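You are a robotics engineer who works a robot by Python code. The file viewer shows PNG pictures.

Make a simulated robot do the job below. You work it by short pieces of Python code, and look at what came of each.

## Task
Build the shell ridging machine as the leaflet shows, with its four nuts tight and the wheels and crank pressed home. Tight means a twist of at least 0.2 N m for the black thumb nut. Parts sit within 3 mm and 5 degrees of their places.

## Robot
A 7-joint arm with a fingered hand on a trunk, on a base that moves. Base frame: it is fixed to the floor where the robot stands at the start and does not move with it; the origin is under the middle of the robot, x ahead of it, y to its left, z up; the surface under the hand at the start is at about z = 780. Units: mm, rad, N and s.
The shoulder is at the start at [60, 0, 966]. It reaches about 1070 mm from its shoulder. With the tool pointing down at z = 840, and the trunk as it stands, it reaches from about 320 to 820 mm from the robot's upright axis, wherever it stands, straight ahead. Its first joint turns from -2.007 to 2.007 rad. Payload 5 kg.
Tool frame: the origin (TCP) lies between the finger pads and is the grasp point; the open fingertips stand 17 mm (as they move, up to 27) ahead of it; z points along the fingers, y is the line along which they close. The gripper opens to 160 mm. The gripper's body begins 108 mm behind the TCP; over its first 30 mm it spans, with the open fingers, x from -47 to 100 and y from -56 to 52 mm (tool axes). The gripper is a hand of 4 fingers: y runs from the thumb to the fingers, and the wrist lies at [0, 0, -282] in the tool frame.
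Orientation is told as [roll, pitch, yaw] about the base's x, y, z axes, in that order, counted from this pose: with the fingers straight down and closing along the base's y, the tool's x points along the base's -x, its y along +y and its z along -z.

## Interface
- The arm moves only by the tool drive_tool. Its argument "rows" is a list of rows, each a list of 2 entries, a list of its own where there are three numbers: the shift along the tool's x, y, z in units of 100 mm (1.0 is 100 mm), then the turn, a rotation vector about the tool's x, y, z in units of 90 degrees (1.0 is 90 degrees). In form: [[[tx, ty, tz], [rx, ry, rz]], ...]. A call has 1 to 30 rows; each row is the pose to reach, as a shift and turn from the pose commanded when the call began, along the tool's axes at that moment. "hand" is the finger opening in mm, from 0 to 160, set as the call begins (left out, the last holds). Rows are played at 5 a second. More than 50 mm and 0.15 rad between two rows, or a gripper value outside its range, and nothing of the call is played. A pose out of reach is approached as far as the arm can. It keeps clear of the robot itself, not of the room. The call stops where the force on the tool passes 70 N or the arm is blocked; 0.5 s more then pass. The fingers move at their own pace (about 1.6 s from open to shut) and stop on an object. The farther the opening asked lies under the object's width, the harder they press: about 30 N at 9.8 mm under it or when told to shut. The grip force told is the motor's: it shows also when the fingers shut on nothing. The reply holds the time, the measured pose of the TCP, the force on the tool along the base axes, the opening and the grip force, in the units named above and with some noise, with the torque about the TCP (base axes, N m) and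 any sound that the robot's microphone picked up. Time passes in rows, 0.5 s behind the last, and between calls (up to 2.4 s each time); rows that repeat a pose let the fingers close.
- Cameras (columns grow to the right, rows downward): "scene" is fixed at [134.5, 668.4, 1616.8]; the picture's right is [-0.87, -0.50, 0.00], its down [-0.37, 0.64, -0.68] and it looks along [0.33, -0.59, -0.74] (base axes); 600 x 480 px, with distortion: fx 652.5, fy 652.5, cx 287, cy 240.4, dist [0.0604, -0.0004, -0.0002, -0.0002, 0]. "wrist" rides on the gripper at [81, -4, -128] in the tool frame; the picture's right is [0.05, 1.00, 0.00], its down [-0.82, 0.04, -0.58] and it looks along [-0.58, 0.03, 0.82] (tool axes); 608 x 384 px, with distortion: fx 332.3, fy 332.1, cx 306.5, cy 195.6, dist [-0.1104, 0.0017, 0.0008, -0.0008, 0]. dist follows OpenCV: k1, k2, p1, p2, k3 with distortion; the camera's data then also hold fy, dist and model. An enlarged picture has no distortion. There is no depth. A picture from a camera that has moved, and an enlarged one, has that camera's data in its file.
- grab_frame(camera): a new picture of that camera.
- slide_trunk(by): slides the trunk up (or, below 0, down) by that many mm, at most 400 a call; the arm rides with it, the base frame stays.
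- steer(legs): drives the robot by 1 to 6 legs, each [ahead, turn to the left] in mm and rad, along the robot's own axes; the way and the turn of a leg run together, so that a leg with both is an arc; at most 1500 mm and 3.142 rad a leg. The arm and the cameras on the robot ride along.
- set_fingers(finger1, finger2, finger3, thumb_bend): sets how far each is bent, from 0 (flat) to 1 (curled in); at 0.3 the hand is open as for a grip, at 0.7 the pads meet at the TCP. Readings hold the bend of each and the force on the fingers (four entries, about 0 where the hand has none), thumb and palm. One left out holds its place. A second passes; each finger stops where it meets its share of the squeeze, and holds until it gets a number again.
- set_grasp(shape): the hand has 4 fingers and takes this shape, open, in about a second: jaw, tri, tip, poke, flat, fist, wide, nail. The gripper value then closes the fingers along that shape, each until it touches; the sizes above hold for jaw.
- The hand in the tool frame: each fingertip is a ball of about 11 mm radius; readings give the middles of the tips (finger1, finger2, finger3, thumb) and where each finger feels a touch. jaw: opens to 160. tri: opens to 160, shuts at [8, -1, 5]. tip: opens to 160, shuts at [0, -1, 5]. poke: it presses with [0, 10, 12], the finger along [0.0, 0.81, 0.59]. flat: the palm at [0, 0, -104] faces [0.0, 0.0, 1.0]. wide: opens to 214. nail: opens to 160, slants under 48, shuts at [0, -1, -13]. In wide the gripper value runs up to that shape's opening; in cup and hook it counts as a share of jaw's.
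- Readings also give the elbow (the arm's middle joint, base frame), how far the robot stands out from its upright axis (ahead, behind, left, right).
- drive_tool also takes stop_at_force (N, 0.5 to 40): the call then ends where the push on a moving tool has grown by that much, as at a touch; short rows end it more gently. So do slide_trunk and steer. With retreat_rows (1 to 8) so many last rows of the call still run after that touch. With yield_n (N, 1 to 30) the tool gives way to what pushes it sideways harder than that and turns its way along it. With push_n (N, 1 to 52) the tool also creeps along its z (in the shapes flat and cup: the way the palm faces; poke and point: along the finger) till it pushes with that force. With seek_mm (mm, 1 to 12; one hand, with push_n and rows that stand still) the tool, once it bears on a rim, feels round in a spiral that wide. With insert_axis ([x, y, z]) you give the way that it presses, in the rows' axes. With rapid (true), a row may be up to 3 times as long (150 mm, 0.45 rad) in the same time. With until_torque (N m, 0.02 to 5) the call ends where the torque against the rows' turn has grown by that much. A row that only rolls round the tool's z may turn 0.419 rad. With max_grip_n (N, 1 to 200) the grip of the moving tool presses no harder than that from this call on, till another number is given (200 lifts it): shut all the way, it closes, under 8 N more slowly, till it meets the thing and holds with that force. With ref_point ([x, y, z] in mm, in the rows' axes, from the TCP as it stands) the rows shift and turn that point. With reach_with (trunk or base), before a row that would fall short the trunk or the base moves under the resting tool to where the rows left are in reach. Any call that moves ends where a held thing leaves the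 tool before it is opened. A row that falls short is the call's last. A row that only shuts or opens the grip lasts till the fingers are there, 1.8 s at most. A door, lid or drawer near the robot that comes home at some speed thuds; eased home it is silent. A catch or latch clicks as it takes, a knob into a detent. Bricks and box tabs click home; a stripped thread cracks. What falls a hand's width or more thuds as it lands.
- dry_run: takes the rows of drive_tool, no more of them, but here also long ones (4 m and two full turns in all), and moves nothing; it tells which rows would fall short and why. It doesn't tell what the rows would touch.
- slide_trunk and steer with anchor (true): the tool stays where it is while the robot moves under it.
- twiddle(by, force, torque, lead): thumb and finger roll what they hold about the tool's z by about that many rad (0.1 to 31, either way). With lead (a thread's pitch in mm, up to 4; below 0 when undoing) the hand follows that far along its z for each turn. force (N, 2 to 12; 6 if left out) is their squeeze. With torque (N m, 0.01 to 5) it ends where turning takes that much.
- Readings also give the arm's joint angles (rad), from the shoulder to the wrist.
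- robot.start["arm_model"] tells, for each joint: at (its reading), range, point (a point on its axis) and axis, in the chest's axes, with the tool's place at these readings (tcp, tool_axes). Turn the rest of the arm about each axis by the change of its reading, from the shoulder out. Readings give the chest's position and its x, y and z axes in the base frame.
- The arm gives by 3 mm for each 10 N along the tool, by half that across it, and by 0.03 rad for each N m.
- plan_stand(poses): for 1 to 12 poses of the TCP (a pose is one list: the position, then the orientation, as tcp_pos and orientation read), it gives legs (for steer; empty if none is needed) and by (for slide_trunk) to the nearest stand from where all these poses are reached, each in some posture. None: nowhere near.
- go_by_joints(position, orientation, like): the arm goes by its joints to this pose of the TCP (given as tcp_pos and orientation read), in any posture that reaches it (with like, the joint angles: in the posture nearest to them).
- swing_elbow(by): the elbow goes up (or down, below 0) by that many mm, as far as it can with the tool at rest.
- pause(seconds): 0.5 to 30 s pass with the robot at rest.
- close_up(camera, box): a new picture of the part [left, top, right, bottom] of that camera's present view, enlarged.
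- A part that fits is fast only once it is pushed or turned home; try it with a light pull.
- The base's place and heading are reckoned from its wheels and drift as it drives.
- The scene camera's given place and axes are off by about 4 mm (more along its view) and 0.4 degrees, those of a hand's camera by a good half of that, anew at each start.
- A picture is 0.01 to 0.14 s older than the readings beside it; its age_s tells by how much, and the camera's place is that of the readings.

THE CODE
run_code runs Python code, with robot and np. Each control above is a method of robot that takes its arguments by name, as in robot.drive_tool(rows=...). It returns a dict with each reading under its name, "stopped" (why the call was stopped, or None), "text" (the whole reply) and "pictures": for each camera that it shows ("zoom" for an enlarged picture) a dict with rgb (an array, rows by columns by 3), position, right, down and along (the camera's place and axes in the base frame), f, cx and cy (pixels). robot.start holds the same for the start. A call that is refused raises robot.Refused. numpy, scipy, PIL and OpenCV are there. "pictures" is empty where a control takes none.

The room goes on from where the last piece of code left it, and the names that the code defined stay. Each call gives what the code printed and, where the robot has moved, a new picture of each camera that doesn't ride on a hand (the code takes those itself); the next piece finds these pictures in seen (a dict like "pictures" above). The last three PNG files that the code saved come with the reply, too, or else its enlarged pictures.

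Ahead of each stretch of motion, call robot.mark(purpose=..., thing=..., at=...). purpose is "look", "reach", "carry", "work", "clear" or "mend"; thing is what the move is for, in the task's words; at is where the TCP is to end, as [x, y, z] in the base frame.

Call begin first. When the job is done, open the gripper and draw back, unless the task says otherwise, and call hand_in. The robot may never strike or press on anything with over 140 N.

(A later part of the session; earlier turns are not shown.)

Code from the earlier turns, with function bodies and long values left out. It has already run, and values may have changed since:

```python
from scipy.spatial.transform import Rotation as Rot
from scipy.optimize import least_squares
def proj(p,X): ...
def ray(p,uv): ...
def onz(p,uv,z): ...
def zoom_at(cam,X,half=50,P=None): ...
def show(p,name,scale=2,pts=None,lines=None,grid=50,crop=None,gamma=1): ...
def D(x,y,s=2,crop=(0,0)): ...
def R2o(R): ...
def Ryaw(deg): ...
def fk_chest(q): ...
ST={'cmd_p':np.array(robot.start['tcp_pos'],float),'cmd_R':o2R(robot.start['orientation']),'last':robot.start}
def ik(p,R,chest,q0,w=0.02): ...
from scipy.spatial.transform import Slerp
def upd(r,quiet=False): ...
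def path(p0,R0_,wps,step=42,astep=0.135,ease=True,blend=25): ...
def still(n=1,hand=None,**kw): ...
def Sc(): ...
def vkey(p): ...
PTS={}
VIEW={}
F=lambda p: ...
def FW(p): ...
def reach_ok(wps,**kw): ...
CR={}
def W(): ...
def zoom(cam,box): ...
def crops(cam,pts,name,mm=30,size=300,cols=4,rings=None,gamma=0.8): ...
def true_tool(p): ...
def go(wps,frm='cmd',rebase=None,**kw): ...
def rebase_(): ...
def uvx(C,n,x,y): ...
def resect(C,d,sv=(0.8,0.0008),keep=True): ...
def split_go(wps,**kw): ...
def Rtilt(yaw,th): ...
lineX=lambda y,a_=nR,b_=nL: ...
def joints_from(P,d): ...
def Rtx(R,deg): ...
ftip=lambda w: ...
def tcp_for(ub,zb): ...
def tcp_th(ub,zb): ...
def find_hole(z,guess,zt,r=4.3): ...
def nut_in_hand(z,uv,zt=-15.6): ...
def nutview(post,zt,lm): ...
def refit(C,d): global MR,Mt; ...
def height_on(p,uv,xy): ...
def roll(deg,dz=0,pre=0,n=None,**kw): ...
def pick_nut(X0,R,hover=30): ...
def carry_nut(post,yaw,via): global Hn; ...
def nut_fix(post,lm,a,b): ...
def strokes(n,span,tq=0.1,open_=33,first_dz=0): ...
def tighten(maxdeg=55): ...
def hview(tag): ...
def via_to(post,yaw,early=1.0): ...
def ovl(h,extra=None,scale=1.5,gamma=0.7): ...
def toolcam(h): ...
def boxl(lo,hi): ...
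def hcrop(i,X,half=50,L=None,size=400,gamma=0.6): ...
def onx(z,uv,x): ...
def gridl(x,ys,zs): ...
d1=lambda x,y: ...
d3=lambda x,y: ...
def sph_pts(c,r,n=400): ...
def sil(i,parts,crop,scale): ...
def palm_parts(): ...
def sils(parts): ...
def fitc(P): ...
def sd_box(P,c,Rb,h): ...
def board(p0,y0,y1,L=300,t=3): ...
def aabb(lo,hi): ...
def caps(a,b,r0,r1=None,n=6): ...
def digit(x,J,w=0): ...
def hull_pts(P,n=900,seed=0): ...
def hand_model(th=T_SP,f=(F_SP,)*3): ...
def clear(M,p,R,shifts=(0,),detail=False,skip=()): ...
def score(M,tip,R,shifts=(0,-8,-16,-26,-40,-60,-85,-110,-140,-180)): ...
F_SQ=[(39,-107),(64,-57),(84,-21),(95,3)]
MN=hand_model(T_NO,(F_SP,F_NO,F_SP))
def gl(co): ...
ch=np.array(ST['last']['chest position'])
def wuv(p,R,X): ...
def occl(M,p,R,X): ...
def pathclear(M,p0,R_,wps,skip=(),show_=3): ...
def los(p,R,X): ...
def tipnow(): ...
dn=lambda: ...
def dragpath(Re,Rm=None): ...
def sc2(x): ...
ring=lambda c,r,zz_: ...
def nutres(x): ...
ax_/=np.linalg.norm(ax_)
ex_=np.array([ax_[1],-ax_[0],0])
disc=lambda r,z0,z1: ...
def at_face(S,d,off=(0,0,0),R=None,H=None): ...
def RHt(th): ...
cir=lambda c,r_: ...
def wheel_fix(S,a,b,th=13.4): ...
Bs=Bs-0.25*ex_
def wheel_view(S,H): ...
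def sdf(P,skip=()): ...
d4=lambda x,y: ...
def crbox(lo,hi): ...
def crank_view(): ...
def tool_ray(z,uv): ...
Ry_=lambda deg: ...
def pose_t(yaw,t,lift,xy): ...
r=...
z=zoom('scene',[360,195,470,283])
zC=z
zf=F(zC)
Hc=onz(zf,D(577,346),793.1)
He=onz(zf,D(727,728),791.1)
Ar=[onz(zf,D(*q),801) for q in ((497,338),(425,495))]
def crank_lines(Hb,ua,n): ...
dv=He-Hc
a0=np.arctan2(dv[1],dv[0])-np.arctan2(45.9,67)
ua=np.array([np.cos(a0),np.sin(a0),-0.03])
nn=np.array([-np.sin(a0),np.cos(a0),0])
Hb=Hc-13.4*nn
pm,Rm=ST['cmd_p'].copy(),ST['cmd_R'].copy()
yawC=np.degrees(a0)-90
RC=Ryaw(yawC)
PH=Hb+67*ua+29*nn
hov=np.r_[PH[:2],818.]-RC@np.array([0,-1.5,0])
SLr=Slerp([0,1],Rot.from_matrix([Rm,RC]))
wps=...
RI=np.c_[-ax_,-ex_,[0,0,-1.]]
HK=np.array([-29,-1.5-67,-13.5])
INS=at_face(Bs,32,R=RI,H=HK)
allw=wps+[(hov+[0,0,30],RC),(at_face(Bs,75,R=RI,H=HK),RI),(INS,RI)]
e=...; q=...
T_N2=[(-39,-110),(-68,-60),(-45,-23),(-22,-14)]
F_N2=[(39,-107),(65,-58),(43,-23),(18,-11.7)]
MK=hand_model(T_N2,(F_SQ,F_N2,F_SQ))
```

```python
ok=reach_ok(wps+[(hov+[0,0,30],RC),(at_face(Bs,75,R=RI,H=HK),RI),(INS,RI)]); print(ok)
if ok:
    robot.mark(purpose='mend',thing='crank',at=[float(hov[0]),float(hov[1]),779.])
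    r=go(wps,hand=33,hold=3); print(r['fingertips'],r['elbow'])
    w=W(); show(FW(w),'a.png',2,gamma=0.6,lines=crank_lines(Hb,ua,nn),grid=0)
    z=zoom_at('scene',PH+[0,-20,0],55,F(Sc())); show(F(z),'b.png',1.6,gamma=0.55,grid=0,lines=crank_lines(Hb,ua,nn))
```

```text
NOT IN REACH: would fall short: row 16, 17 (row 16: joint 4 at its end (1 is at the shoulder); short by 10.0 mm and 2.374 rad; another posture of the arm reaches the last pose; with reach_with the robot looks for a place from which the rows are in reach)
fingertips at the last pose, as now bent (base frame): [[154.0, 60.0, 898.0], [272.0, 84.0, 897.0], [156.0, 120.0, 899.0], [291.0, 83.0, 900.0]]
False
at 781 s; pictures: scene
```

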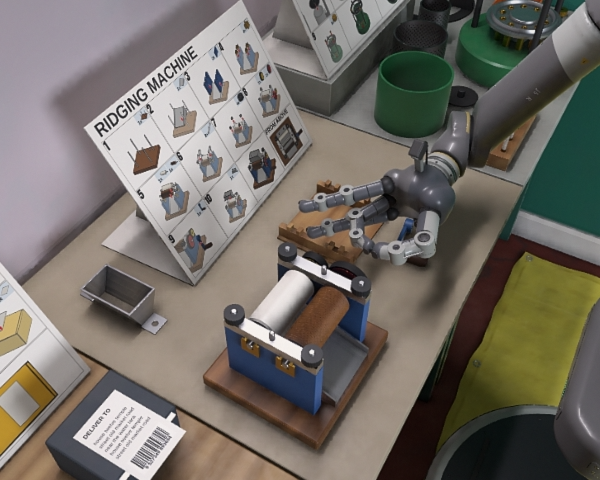

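```python
robot.mark(purpose='mend',thing='crank',at=[float(hov[0]),float(hov[1]),779.])
r=split_go(wps,hand=33,hold=3); print(r['fingertips'],r['elbow'])
print(reach_ok([(hov+[0,0,30],RC),(at_face(Bs,75,R=RI,H=HK),RI),(INS,RI)]))
w=W(); show(FW(w),'a.png',2,gamma=0.6,lines=crank_lines(Hb,ua,nn),grid=0)
z=zoom_at('scene',PH+[0,-20,0],55,F(Sc())); show(F(z),'b.png',1.6,gamma=0.55,grid=0,lines=crank_lines(Hb,ua,nn))
```

```text
t=785.5 p=[313.7, -61.3, 818.5] o=[-0.11 -0.4   4.13] F=[0.0, 0.9, -0.3] T=[0.0, 0.02, 0.03] w=32.0 gf=0.0 ff=[0.0, 0.0, 0.0, 0.0, 0.0, 0.0] q=[1.023, 0.192, 0.922, 2.257, -0.456, 0.902, -1.836]
  mean force: [0.23, 0.17, -0.01] | joints allow a turn about the tool's z of: [4.887, -1.571]
[[29.9, 122.5, -13.5], [0.6, 27.8, -11.6], [-30.2, 124.5, -14.3], [-0.5, -28.7, -14.1]] [7.8, -62.0, 1352.3]
True
at 786 s; pictures: scene, a.png, b.png
```

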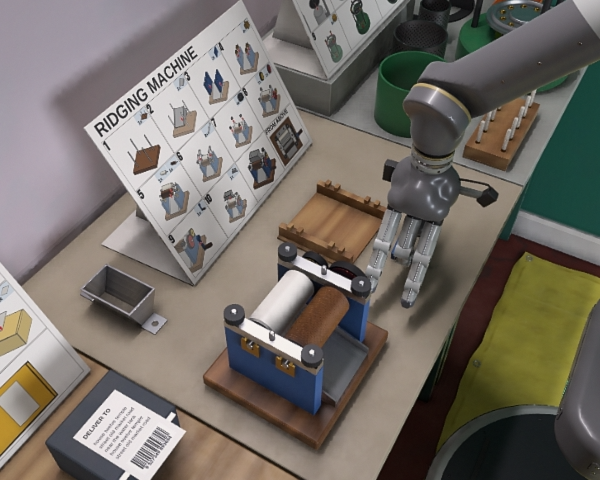

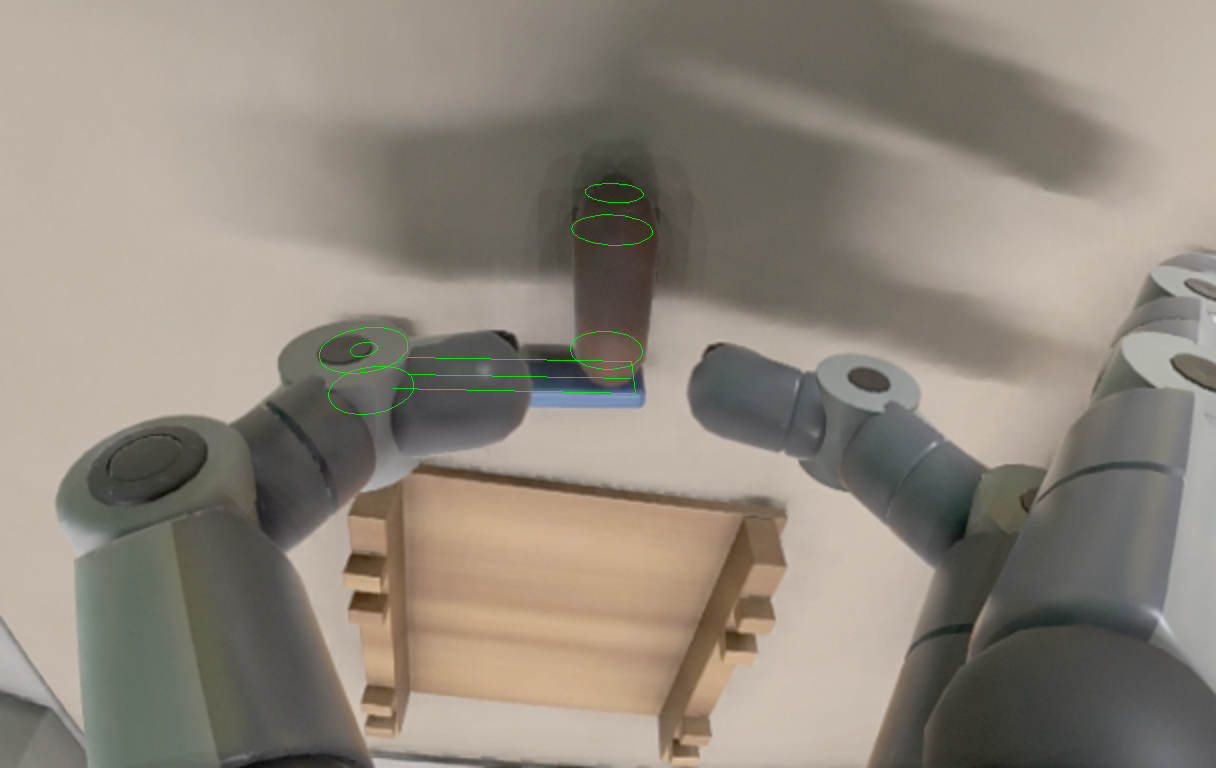

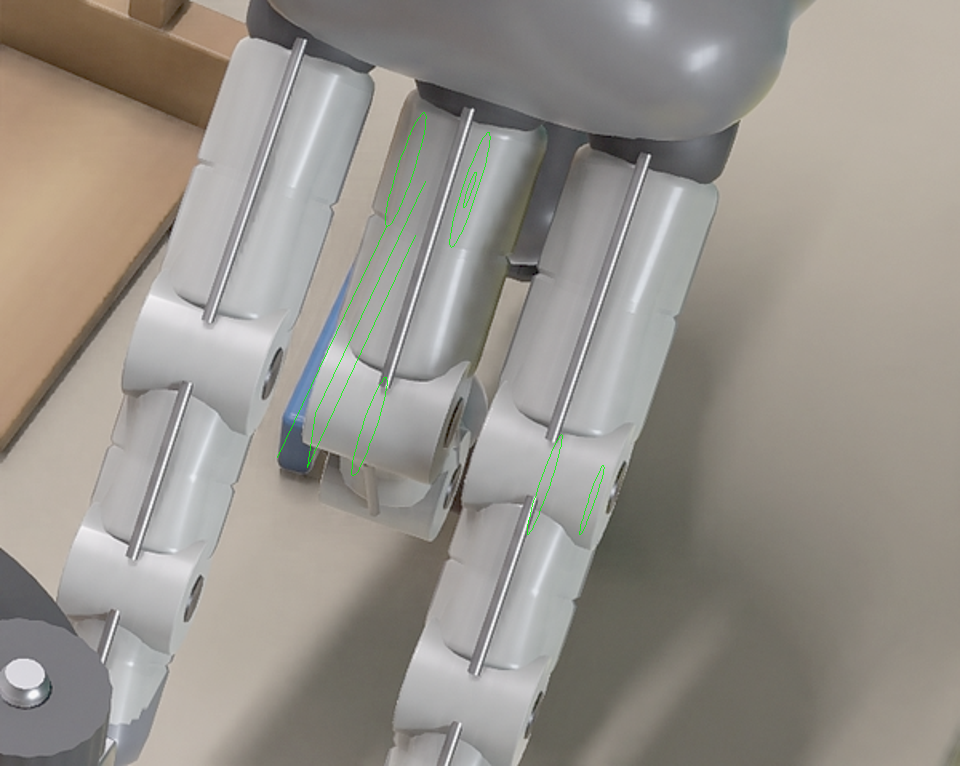

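```python
z=zoom('wrist',[236,75,376,215]); zf=FW(z); show(zf,'a.png',2.2,gamma=0.45,lines=crank_lines(Hb,ua,nn),grid=50); print(z['rgb'].shape)
```

```text
(384, 608, 3)
at 786 s; pictures: a.png
```

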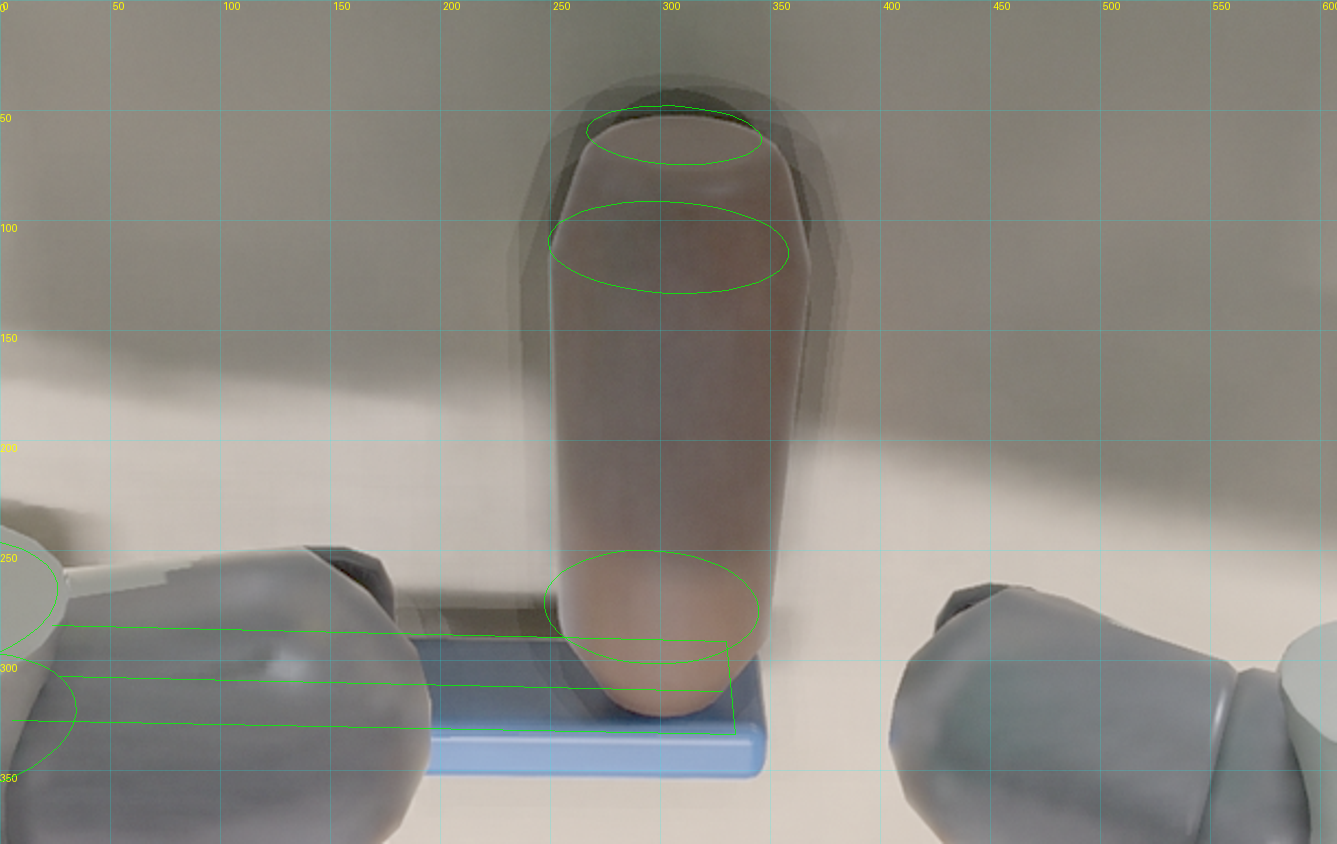

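```python
P1=onz(zf,D(679.5,265,2.2),791.8); P2=onz(zf,D(665.5,600,2.2),791.8); n_=(P1-P2)/np.linalg.norm(P1-P2); print(P1,P2,np.degrees(np.arctan2(n_[1],n_[0]))+180)
Pa=onz(zf,D(560,776,2.2),800); back=(Pa-P2)@n_; print('back face at',back)
PH=P2+(back+28)*n_; print(PH)
tp,tR=true_tool(z); ST['cmd_p'],ST['cmd_R']=tp.copy(),tR.copy()
RC=Ryaw(np.degrees(np.arctan2(n_[1],n_[0]))+180 if n_[1]<0 else np.degrees(np.arctan2(n_[1],n_[0]))-180)
tgt=PH-RC@np.array([0,-0.8,0]); tgt[2]=781.5
r=go([(tgt+[0,0,16],RC,10),(tgt,RC,5)],ease=False)
r=still(3,push_n=3)
if r['finger forces'][1]+r['finger forces'][4]<1.2: r=still(3,push_n=3.5)
r=still(5,hand=0,max_grip_n=7,push_n=6); rebase_(); print(r['fingertips'])
zG=zoom('wrist',[216,100,396,280]); show(zG,'b.png',2,gamma=0.45,grid=0)
```

```text
[294.82 -61.97 791.8 ] [327.31 -59.24 791.8 ] 4.800087062401843
back face at -14.568723193571715
[313.92 -60.36 791.8 ]
t=787.0 p=[313.1, -58.9, 781.2] o=[-0.34  0.17  4.7 ] F=[0.4, 0.0, -0.2] T=[-0.06, 0.03, -0.01] w=32.0 gf=0.0 ff=[0.0, 0.0, 0.0, 0.0, 0.1, 0.0] q=[0.934, 0.29, 0.855, 2.281, -0.562, 0.815, -1.695]
  joints allow a turn about the tool's z of: [5.061, -1.571]
t=787.8 p=[313.2, -59.4, 779.7] o=[-0.34  0.11  4.7 ] F=[0.0, 0.4, 1.5] T=[0.04, 0.02, -0.02] w=32.2 gf=0.2 ff=[0.1, 0.7, 0.1, 0.1, 0.0, 0.0] q=[0.93, 0.295, 0.852, 2.283, -0.567, 0.808, -1.686]
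  mean force: [-0.22, 0.2, 0.07] | touch: [-, [-2.5, 21.1, -1.6], -, -] | joints allow a turn about the tool's z of: [5.061, -1.571]
t=788.7 p=[313.0, -58.5, 778.1] o=[-0.23  0.11  4.7 ] F=[0.0, 0.4, 2.3] T=[0.07, -0.02, 0.01] w=32.5 gf=0.1 ff=[0.0, 1.5, 0.1, 0.0, 0.0, 0.1] q=[0.929, 0.298, 0.85, 2.283, -0.569, 0.806, -1.684]
  mean force: [-0.12, 0.41, 1.94] | touch: [-, [-0.8, 20.4, -1.2], -, -] | joints allow a turn about the tool's z of: [5.061, -1.745]
t=790.4 p=[314.4, -56.8, 777.0] o=[0.46 0.11 4.81] F=[-0.5, 3.1, 7.3] T=[0.61, 0.06, -0.02] w=16.8 gf=6.7 ff=[3.7, 4.9, 1.9, 0.1, 6.6, 0.0] q=[0.935, 0.304, 0.853, 2.281, -0.559, 0.806, -1.695]
  mean force: [0.03, 0.49, 5.79] | touch: [[30.2, 119.0, -1.5], [0.4, 8.7, -12.3], [-29.9, 118.2, -0.5], [-0.5, -14.7, -10.0]] | joints allow a turn about the tool's z of: [5.061, -1.745]
[[30.1, 118.9, -9.1], [-0.1, 16.7, -11.4], [-30.0, 118.5, -9.8], [-0.2, -23.3, -15.3]]
at 790 s; pictures: scene, b.png
```

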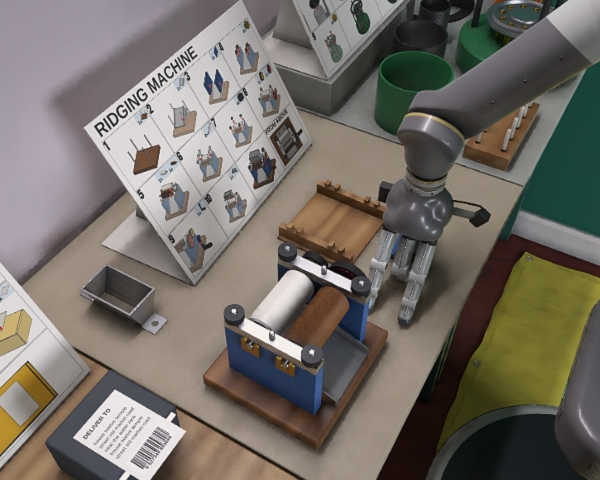

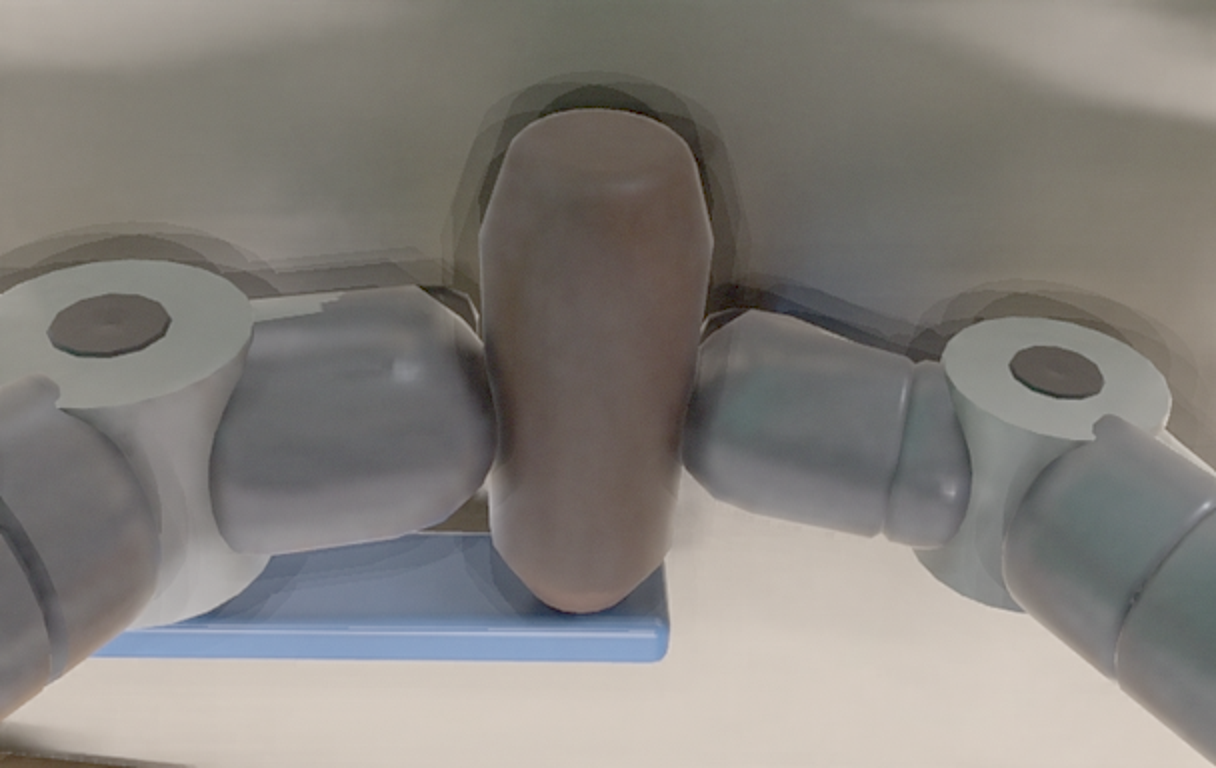

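```python
pm=ST['cmd_p'].copy()
r=go([(pm+[0,0,20],RC,7)],ease=False); print(r['fingertips']); rebase_()
zG1=zoom('wrist',[216,100,396,280]); show(zG1,'a.png',2,gamma=0.45,grid=0)
r=upd(robot.pause(seconds=1.0))
zG2=zoom('wrist',[216,100,396,280]); show(zG2,'b.png',2,gamma=0.45,grid=0)
```

```text
t=791.5 p=[313.4, -58.3, 795.9] o=[-0.46 -0.17  4.76] F=[0.1, 0.2, 0.2] T=[0.01, 0.0, 0.0] w=16.4 gf=6.9 ff=[0.0, 5.0, 0.0, 0.1, 5.1, 0.1] q=[0.96, 0.25, 0.88, 2.276, -0.524, 0.843, -1.744]
  touch: [-, [-0.1, 9.1, -12.6], -, [-0.3, -11.5, -12.4]] | joints allow a turn about the tool's z of: [5.061, -1.571]
[[29.6, 102.1, 2.4], [-0.1, 16.7, -11.4], [-29.9, 97.3, 3.2], [-0.3, -22.5, -13.7]]
t=792.5 p=[313.5, -58.7, 795.8] o=[-0.46 -0.17  4.76] F=[-0.1, 0.1, 0.1] T=[-0.01, 0.04, -0.04] w=16.4 gf=6.5 ff=[0.0, 5.1, 0.0, 0.1, 5.0, 0.0] q=[0.96, 0.25, 0.88, 2.274, -0.525, 0.845, -1.742]
  mean force: [-0.18, -0.07, -0.72] | touch: [-, [0.2, 9.0, -12.3], -, [-0.2, -11.6, -11.8]]
at 793 s; pictures: scene, a.png, b.png
```

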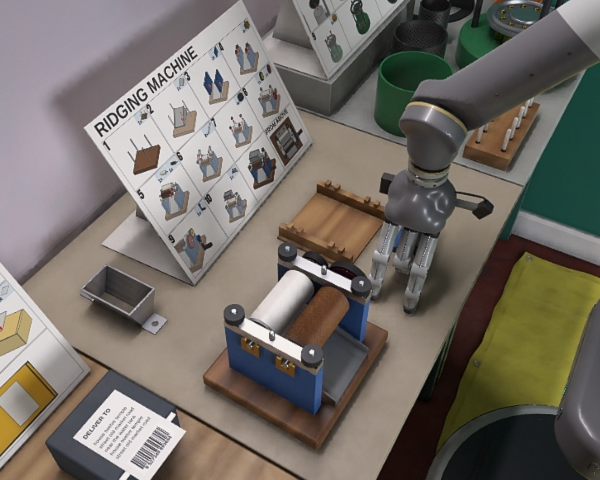

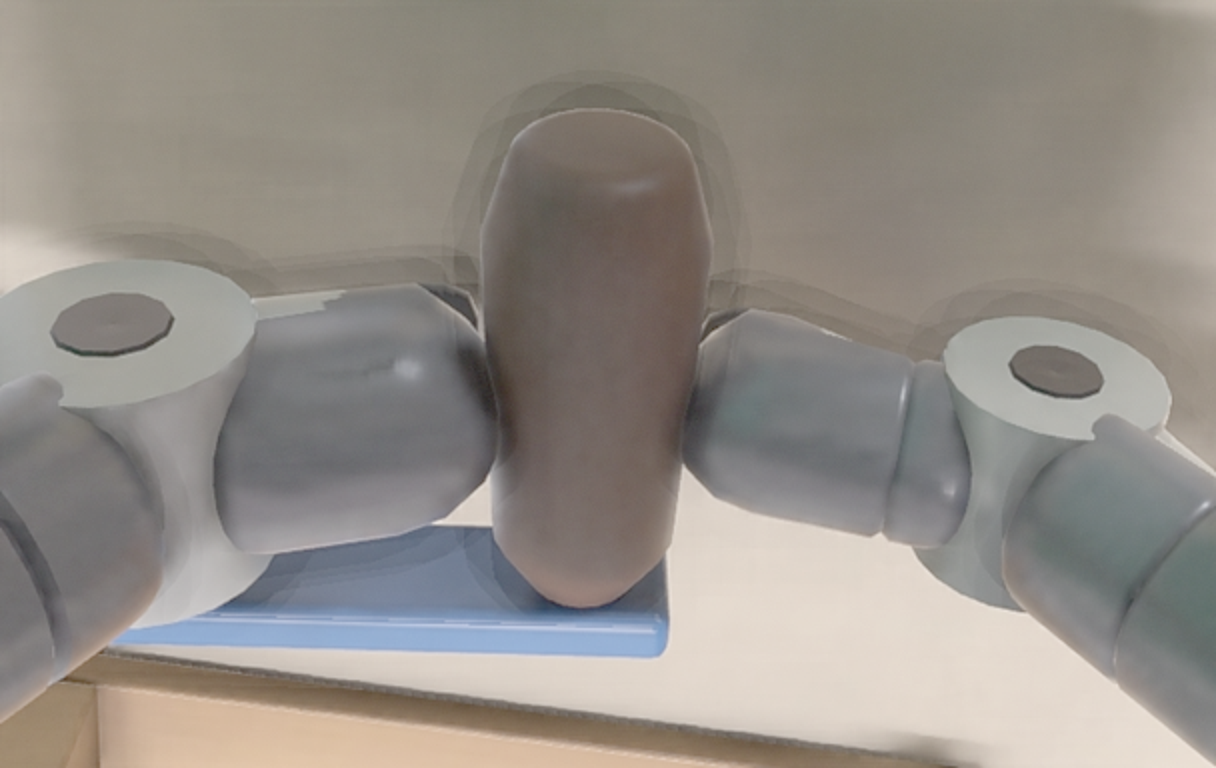

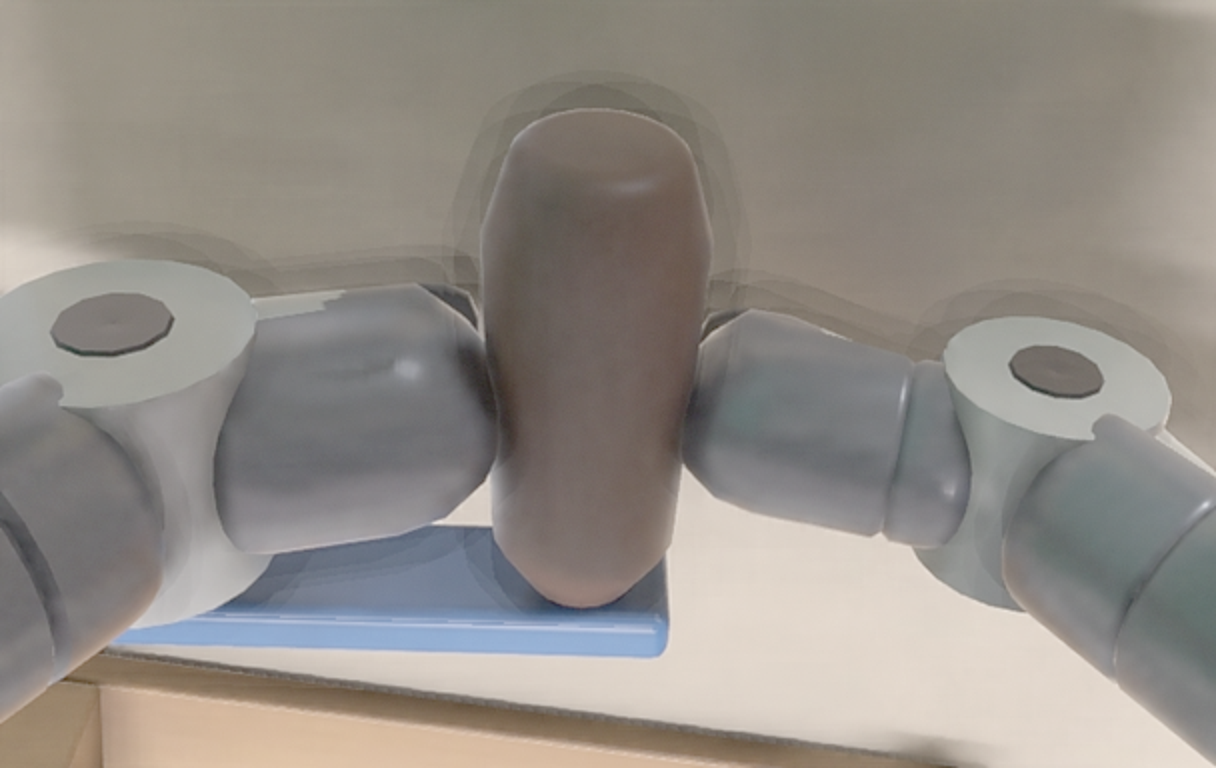

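```python
HK=np.array([-28,-68.3,-11.3]); PRE=at_face(Bs,59,R=RI,H=HK); pm=ST['cmd_p'].copy()
MKc=dict(MK); MKc['crank']=np.vstack([caps((-21,-68,-11.5),(-21,-67,-11.5),13,13,2),caps((-25,-60,-12),(-25,5,-12),8,8,6),caps((-15,-1,-12),(22,-1,-12),11,11,4)])
wps=[(pm+[-4,6,40],Ryaw(10),18),(np.array([292,-5,880.]),Ryaw(55),22),(PRE+[0,-16,2],RI,20),(PRE,RI,9)]
pathclear(MKc,pm,RC,wps,show_=5,skip=('table',))
robot.mark(purpose='carry',thing='crank',at=list(map(float,at_face(Bs,32,R=RI,H=HK))))
r=split_go(wps,hold=3,astep=0.11,max_grip_n=10); print(r['fingertips'],r['elbow'])
w=W(); show(FW(w),'a.png',2,gamma=0.55,pts=[PTS['postC'],PTS['postD'],PTS['pinR'],Bs-47*ax_,PTS['postA'],PTS['postB']])
z=zoom_at('scene',Bs-55*ax_-20*ex_,50,F(Sc())); show(F(z),'b.png',2,gamma=0.55,grid=0,lines=[np.array([Bs,Bs-59*ax_])])
```

```text
(5.0, 'bstub', [278.0, 58.0, 888.0])
   (37.1, 'crrail2', [312.0, -56.0, 814.0])
   (46.6, 'plate', [304.0, -39.0, 848.0])
   (64.7, 'crrail1', [294.0, -11.0, 875.0])
t=799.1 p=[277.8, 56.7, 887.6] o=[ 0.23  0.23 87.03] F=[0.3, -0.7, -1.3] T=[-0.02, 0.01, 0.02] w=14.8 gf=10.0 ff=[0.0, 8.7, 0.1, 0.1, 8.4, 0.0] q=[-1.407, -0.206, -1.148, 2.269, -0.541, 1.143, -3.002]
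  mean force: [0.44, 0.05, -0.43] | touch: [-, [-0.1, 8.2, -12.1], -, [0.5, -11.8, -11.8]] | joints allow a turn about the tool's z of: [6.109, 0.0]
[[29.8, 95.1, 5.1], [0.3, 16.0, -11.9], [-30.3, 95.3, 4.0], [0.1, -22.0, -14.9]] [-46.0, -67.7, 1357.7]
at 799 s; pictures: scene, a.png, b.png
```

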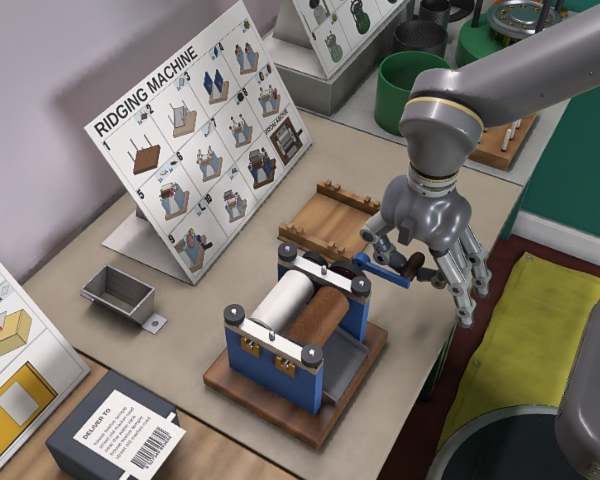

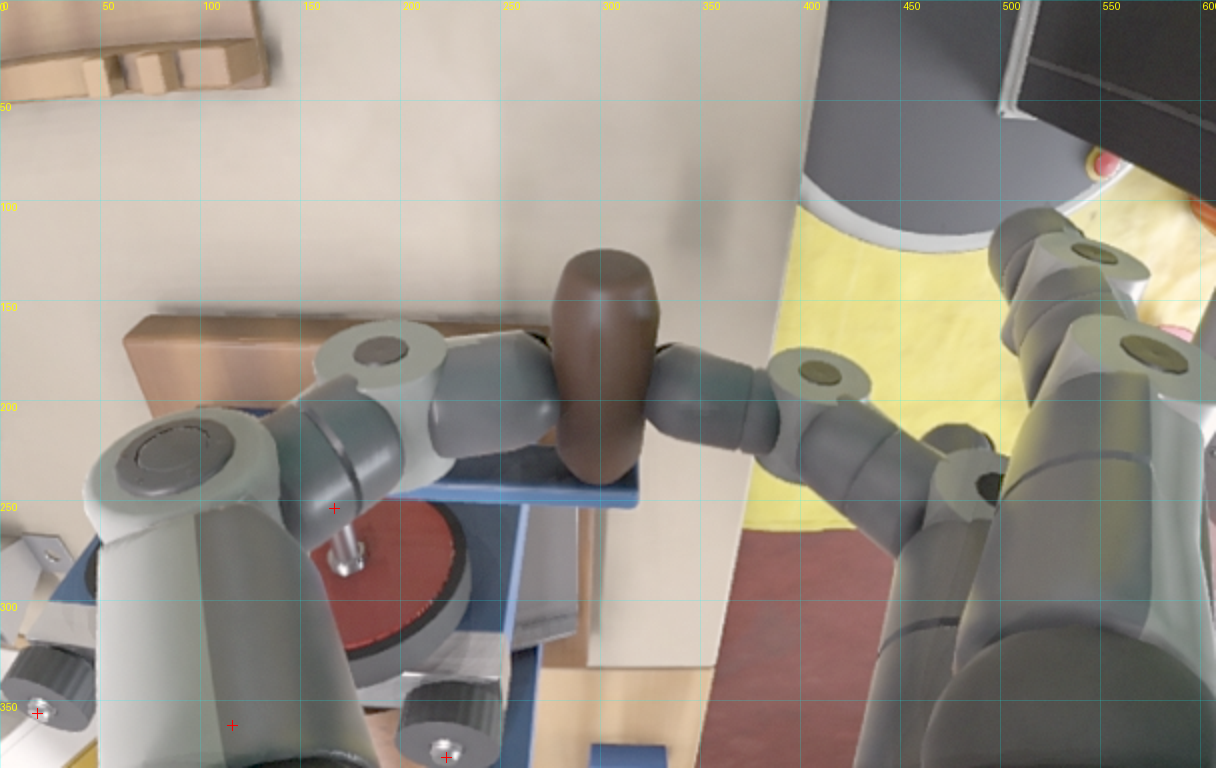

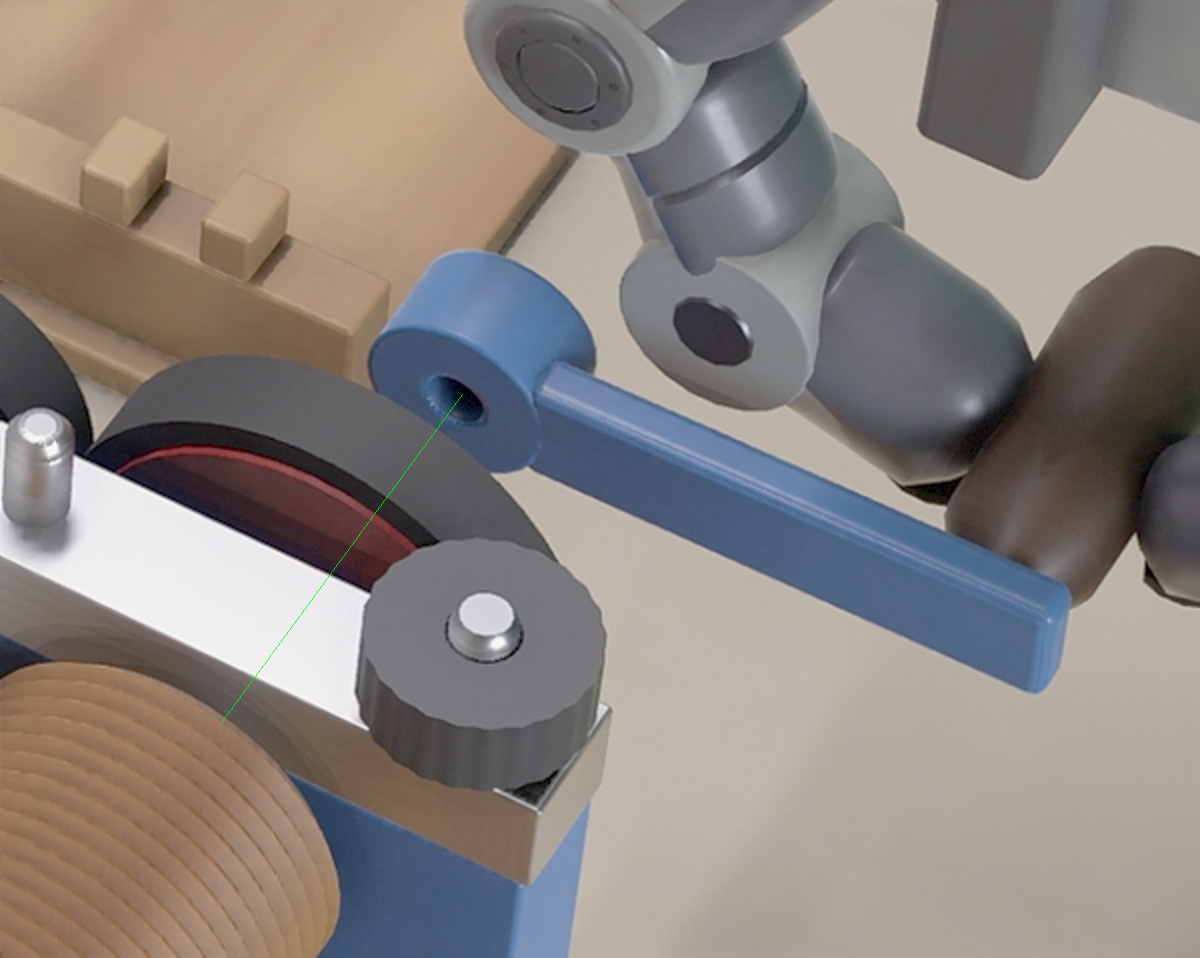

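```python
zS=z
crops('wrist',{'postC':PTS['postC'],'postD':PTS['postD'],'hop_h1':PTS['hop_h1'],'stub':Bs-32*ax_},'c.png',mm=24,gamma=0.5); CRw=dict(CR)
zW=zoom('wrist',[185,150,335,270]); show(zW,'a.png',2,gamma=0.45,grid=0)
zW2=zoom('wrist',[230,110,375,260]); show(zW2,'b.png',2,gamma=0.45,grid=0)
```

```text
at 799 s; pictures: c.png, a.png, b.png
```

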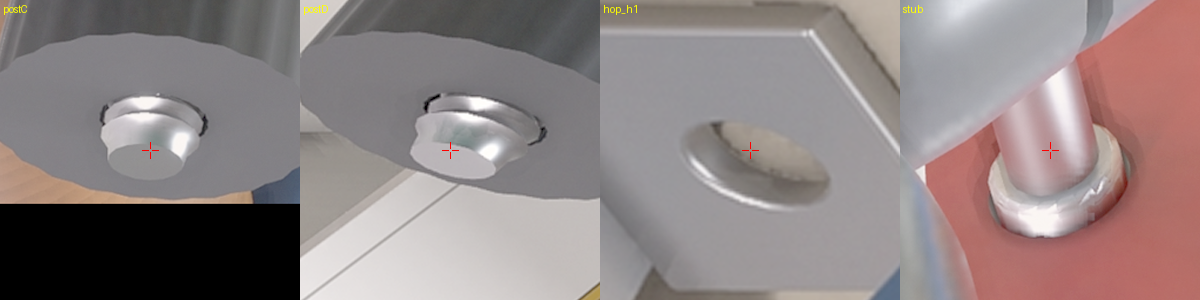

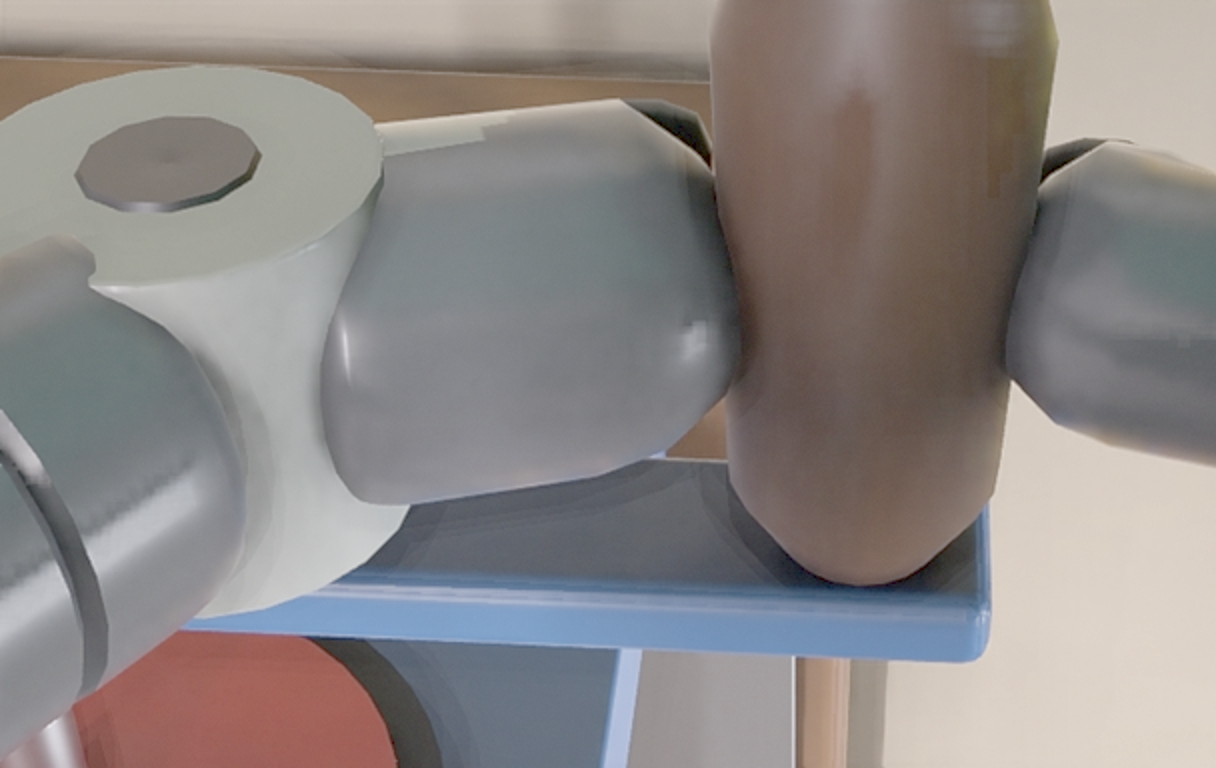

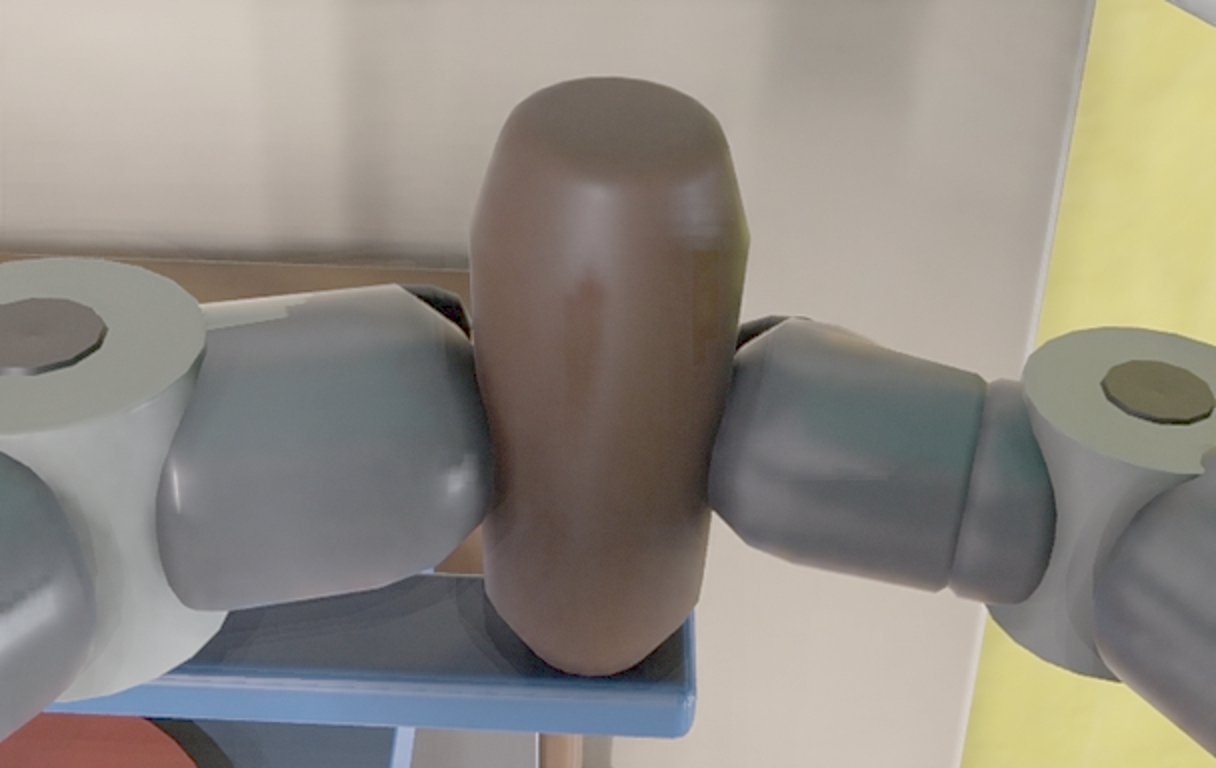

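```python
resect(CRw,{'postC':(145,161),'postD':(453,159),'hop_h1':(756,166)},keep=False); VIEW[vkey(zW)]=VIEW[vkey(zW2)]=VIEW[vkey(CRw['postC'][0])]
fw,fw2,fs=FW(zW),FW(zW2),F(zS)
def cpose(x):
    Rk=Rot.from_rotvec(x[3:6]).as_matrix(); return x[:3],Rk@(-ex_),Rk@(-ax_),Rk@np.array([0,0,1.])
def linedist(cam,uv,P,u):
    d=ray(cam,D(*uv)); m=np.cross(d,u); m/=np.linalg.norm(m); return (P-cam['position'])@m*np.sign(m[2])
def fres(x):
    Hb_,ua_,n_,v_=cpose(x); hw=x[6]; rc=1.2; out=[]
    for cam,uvs,sn,sv in ((fw,[(185,631),(960,661)],rc,1),(fw,[(650,459),(725,462)],6-rc,-1),(fs,[(560,365),(1062,587)],6-rc,1),(fs,[(532,468),(1030,691)],rc,-1)):
        for uv in uvs: out.append(linedist(cam,uv,Hb_+sn*n_+sv*(hw-rc)*v_,ua_)+sv*rc)
    pr=lambda cam,X,uv:list((proj(cam,X)[0]-D(*uv))*np.linalg.norm(X-cam['position'])/cam['f'])
    out+=pr(fs,Hb_,(455,399)); out+=[0.5*v for v in pr(fw2,Hb_+x[7]*ua_+59.3*n_,(612,128))]; out+=[(x[7]-67.1)*0.5]
    return np.array(out)
s=least_squares(fres,np.r_[Bs-59*ax_,0,0,0,8,67.1]); Hb,ua,nn,vv=cpose(s.x)
print('hub back centre: ex %.2f z %.2f d %.2f'%((Hb-Bs)@ex_,Hb[2]-Bs[2],-(Hb-Bs)@ax_),'tilt about ex,ax,z',np.degrees([s.x[3:6]@ex_,s.x[3:6]@ax_,s.x[5]]),s.x[6:],np.round(s.fun,2))
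tp,tR=true_tool(zW); HK=tR.T@(Hb-tp); print(HK,tp,ST['cmd_p'])
zf=FW(CRw['stub'][0]); o_=zf['position']; d_=ray(zf,uvx(CRw,'stub',1057,167))
for dd in (31.5,32.5): t_=((Bs-dd*ax_-o_)@ax_)/(d_@ax_); Y=o_+t_*d_; print('seat end',dd,(Y-Bs)@ex_,Y[2])
show(fs,'a.png',2,gamma=0.55,grid=0,lines=crank_lines(Hb,ua,nn))
```

```text
view [ 0.64 -1.07 -0.71] [-0.04  0.04 -0.02] res [ 0.09 -0.09  0.02  0.14 -0.07 -0.12]
hub back centre: ex 0.91 z -1.64 d 59.18 tilt about ex,ax,z [-4.93  0.87 -0.08] [ 7.67 67.43] [-0.02  0.04 -0.    0.01 -0.   -0.02  0.02 -0.03  0.09  0.01 -0.16 -0.01  0.17]
[-29.71 -69.88 -10.07] [277.1   55.87 887.71] [277.65  57.24 887.79]
seat end 31.5 -0.6594417824399118 898.9612312801455
seat end 32.5 -1.1261484691408512 899.8196365969033
at 799 s; pictures: a.png
```

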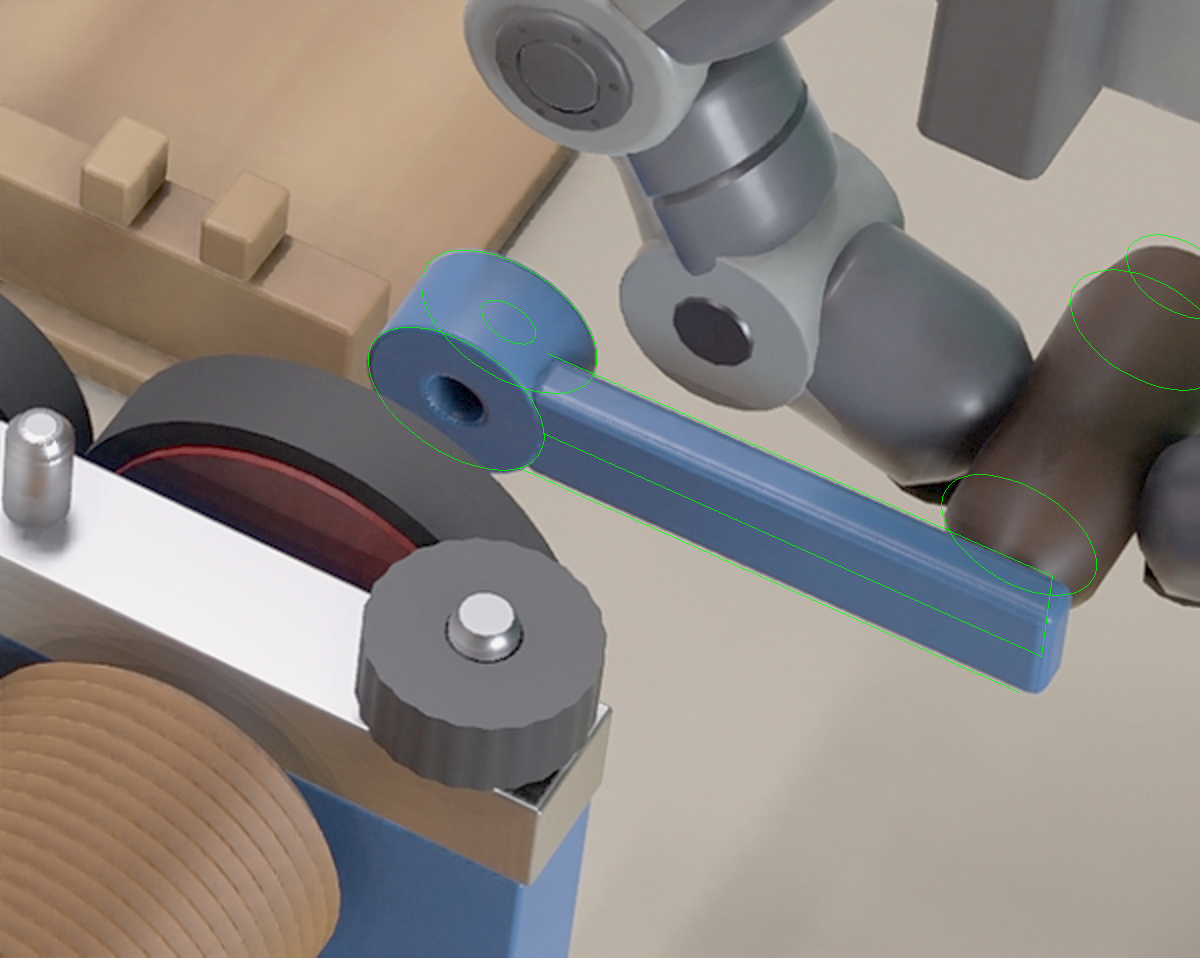

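```python
ST['cmd_p'],ST['cmd_R']=tp.copy(),tR.copy()
RI2=Rot.from_rotvec(ex_*np.radians(2.8)).as_matrix()@tR
Bk=Bs-0.3*ex_
wps=[(at_face(Bk,51,R=RI2,H=HK),RI2,4),(at_face(Bk,39,R=RI2,H=HK),RI2,3)]
if reach_ok(wps): r=go(wps,ease=False,hold=1,stop_at_force=2.2)
w=W(); VIEW[vkey(w)]=VIEW[vkey(zW)]; tp,tR=true_tool(w); Xn=tp+tR@HK; print('by encoders',(Xn-Bs)@ex_,Xn[2]-899,-(Xn-Bs)@ax_)
zW3=zoom('wrist',[110,190,330,330]); show(zW3,'a.png',2,gamma=0.45,grid=0)
z=zoom_at('scene',Bs-45*ax_-30*ex_,50,F(Sc())); show(F(z),'b.png',2,gamma=0.55,grid=0,lines=crank_lines(Xn,-ex_,-ax_))
```

```text
t=801.2 p=[277.6, 77.8, 888.0] o=[ 0.23 -2.69 87.26] F=[0.2, 0.0, -1.0] T=[-0.01, -0.01, 0.0] w=14.6 gf=10.5 ff=[0.1, 8.6, 0.0, 0.1, 8.5, 0.0] q=[-1.44, -0.206, -1.162, 2.267, -0.476, 1.115, -3.014]
  touch: [-, [0.4, 8.0, -11.9], -, [-0.2, -12.1, -12.8]] | joints allow a turn about the tool's z of: [6.109, 0.0]
by encoders -0.10273966405961041 0.22186841220036513 38.673206540035196
at 801 s; pictures: scene, a.png, b.png
```

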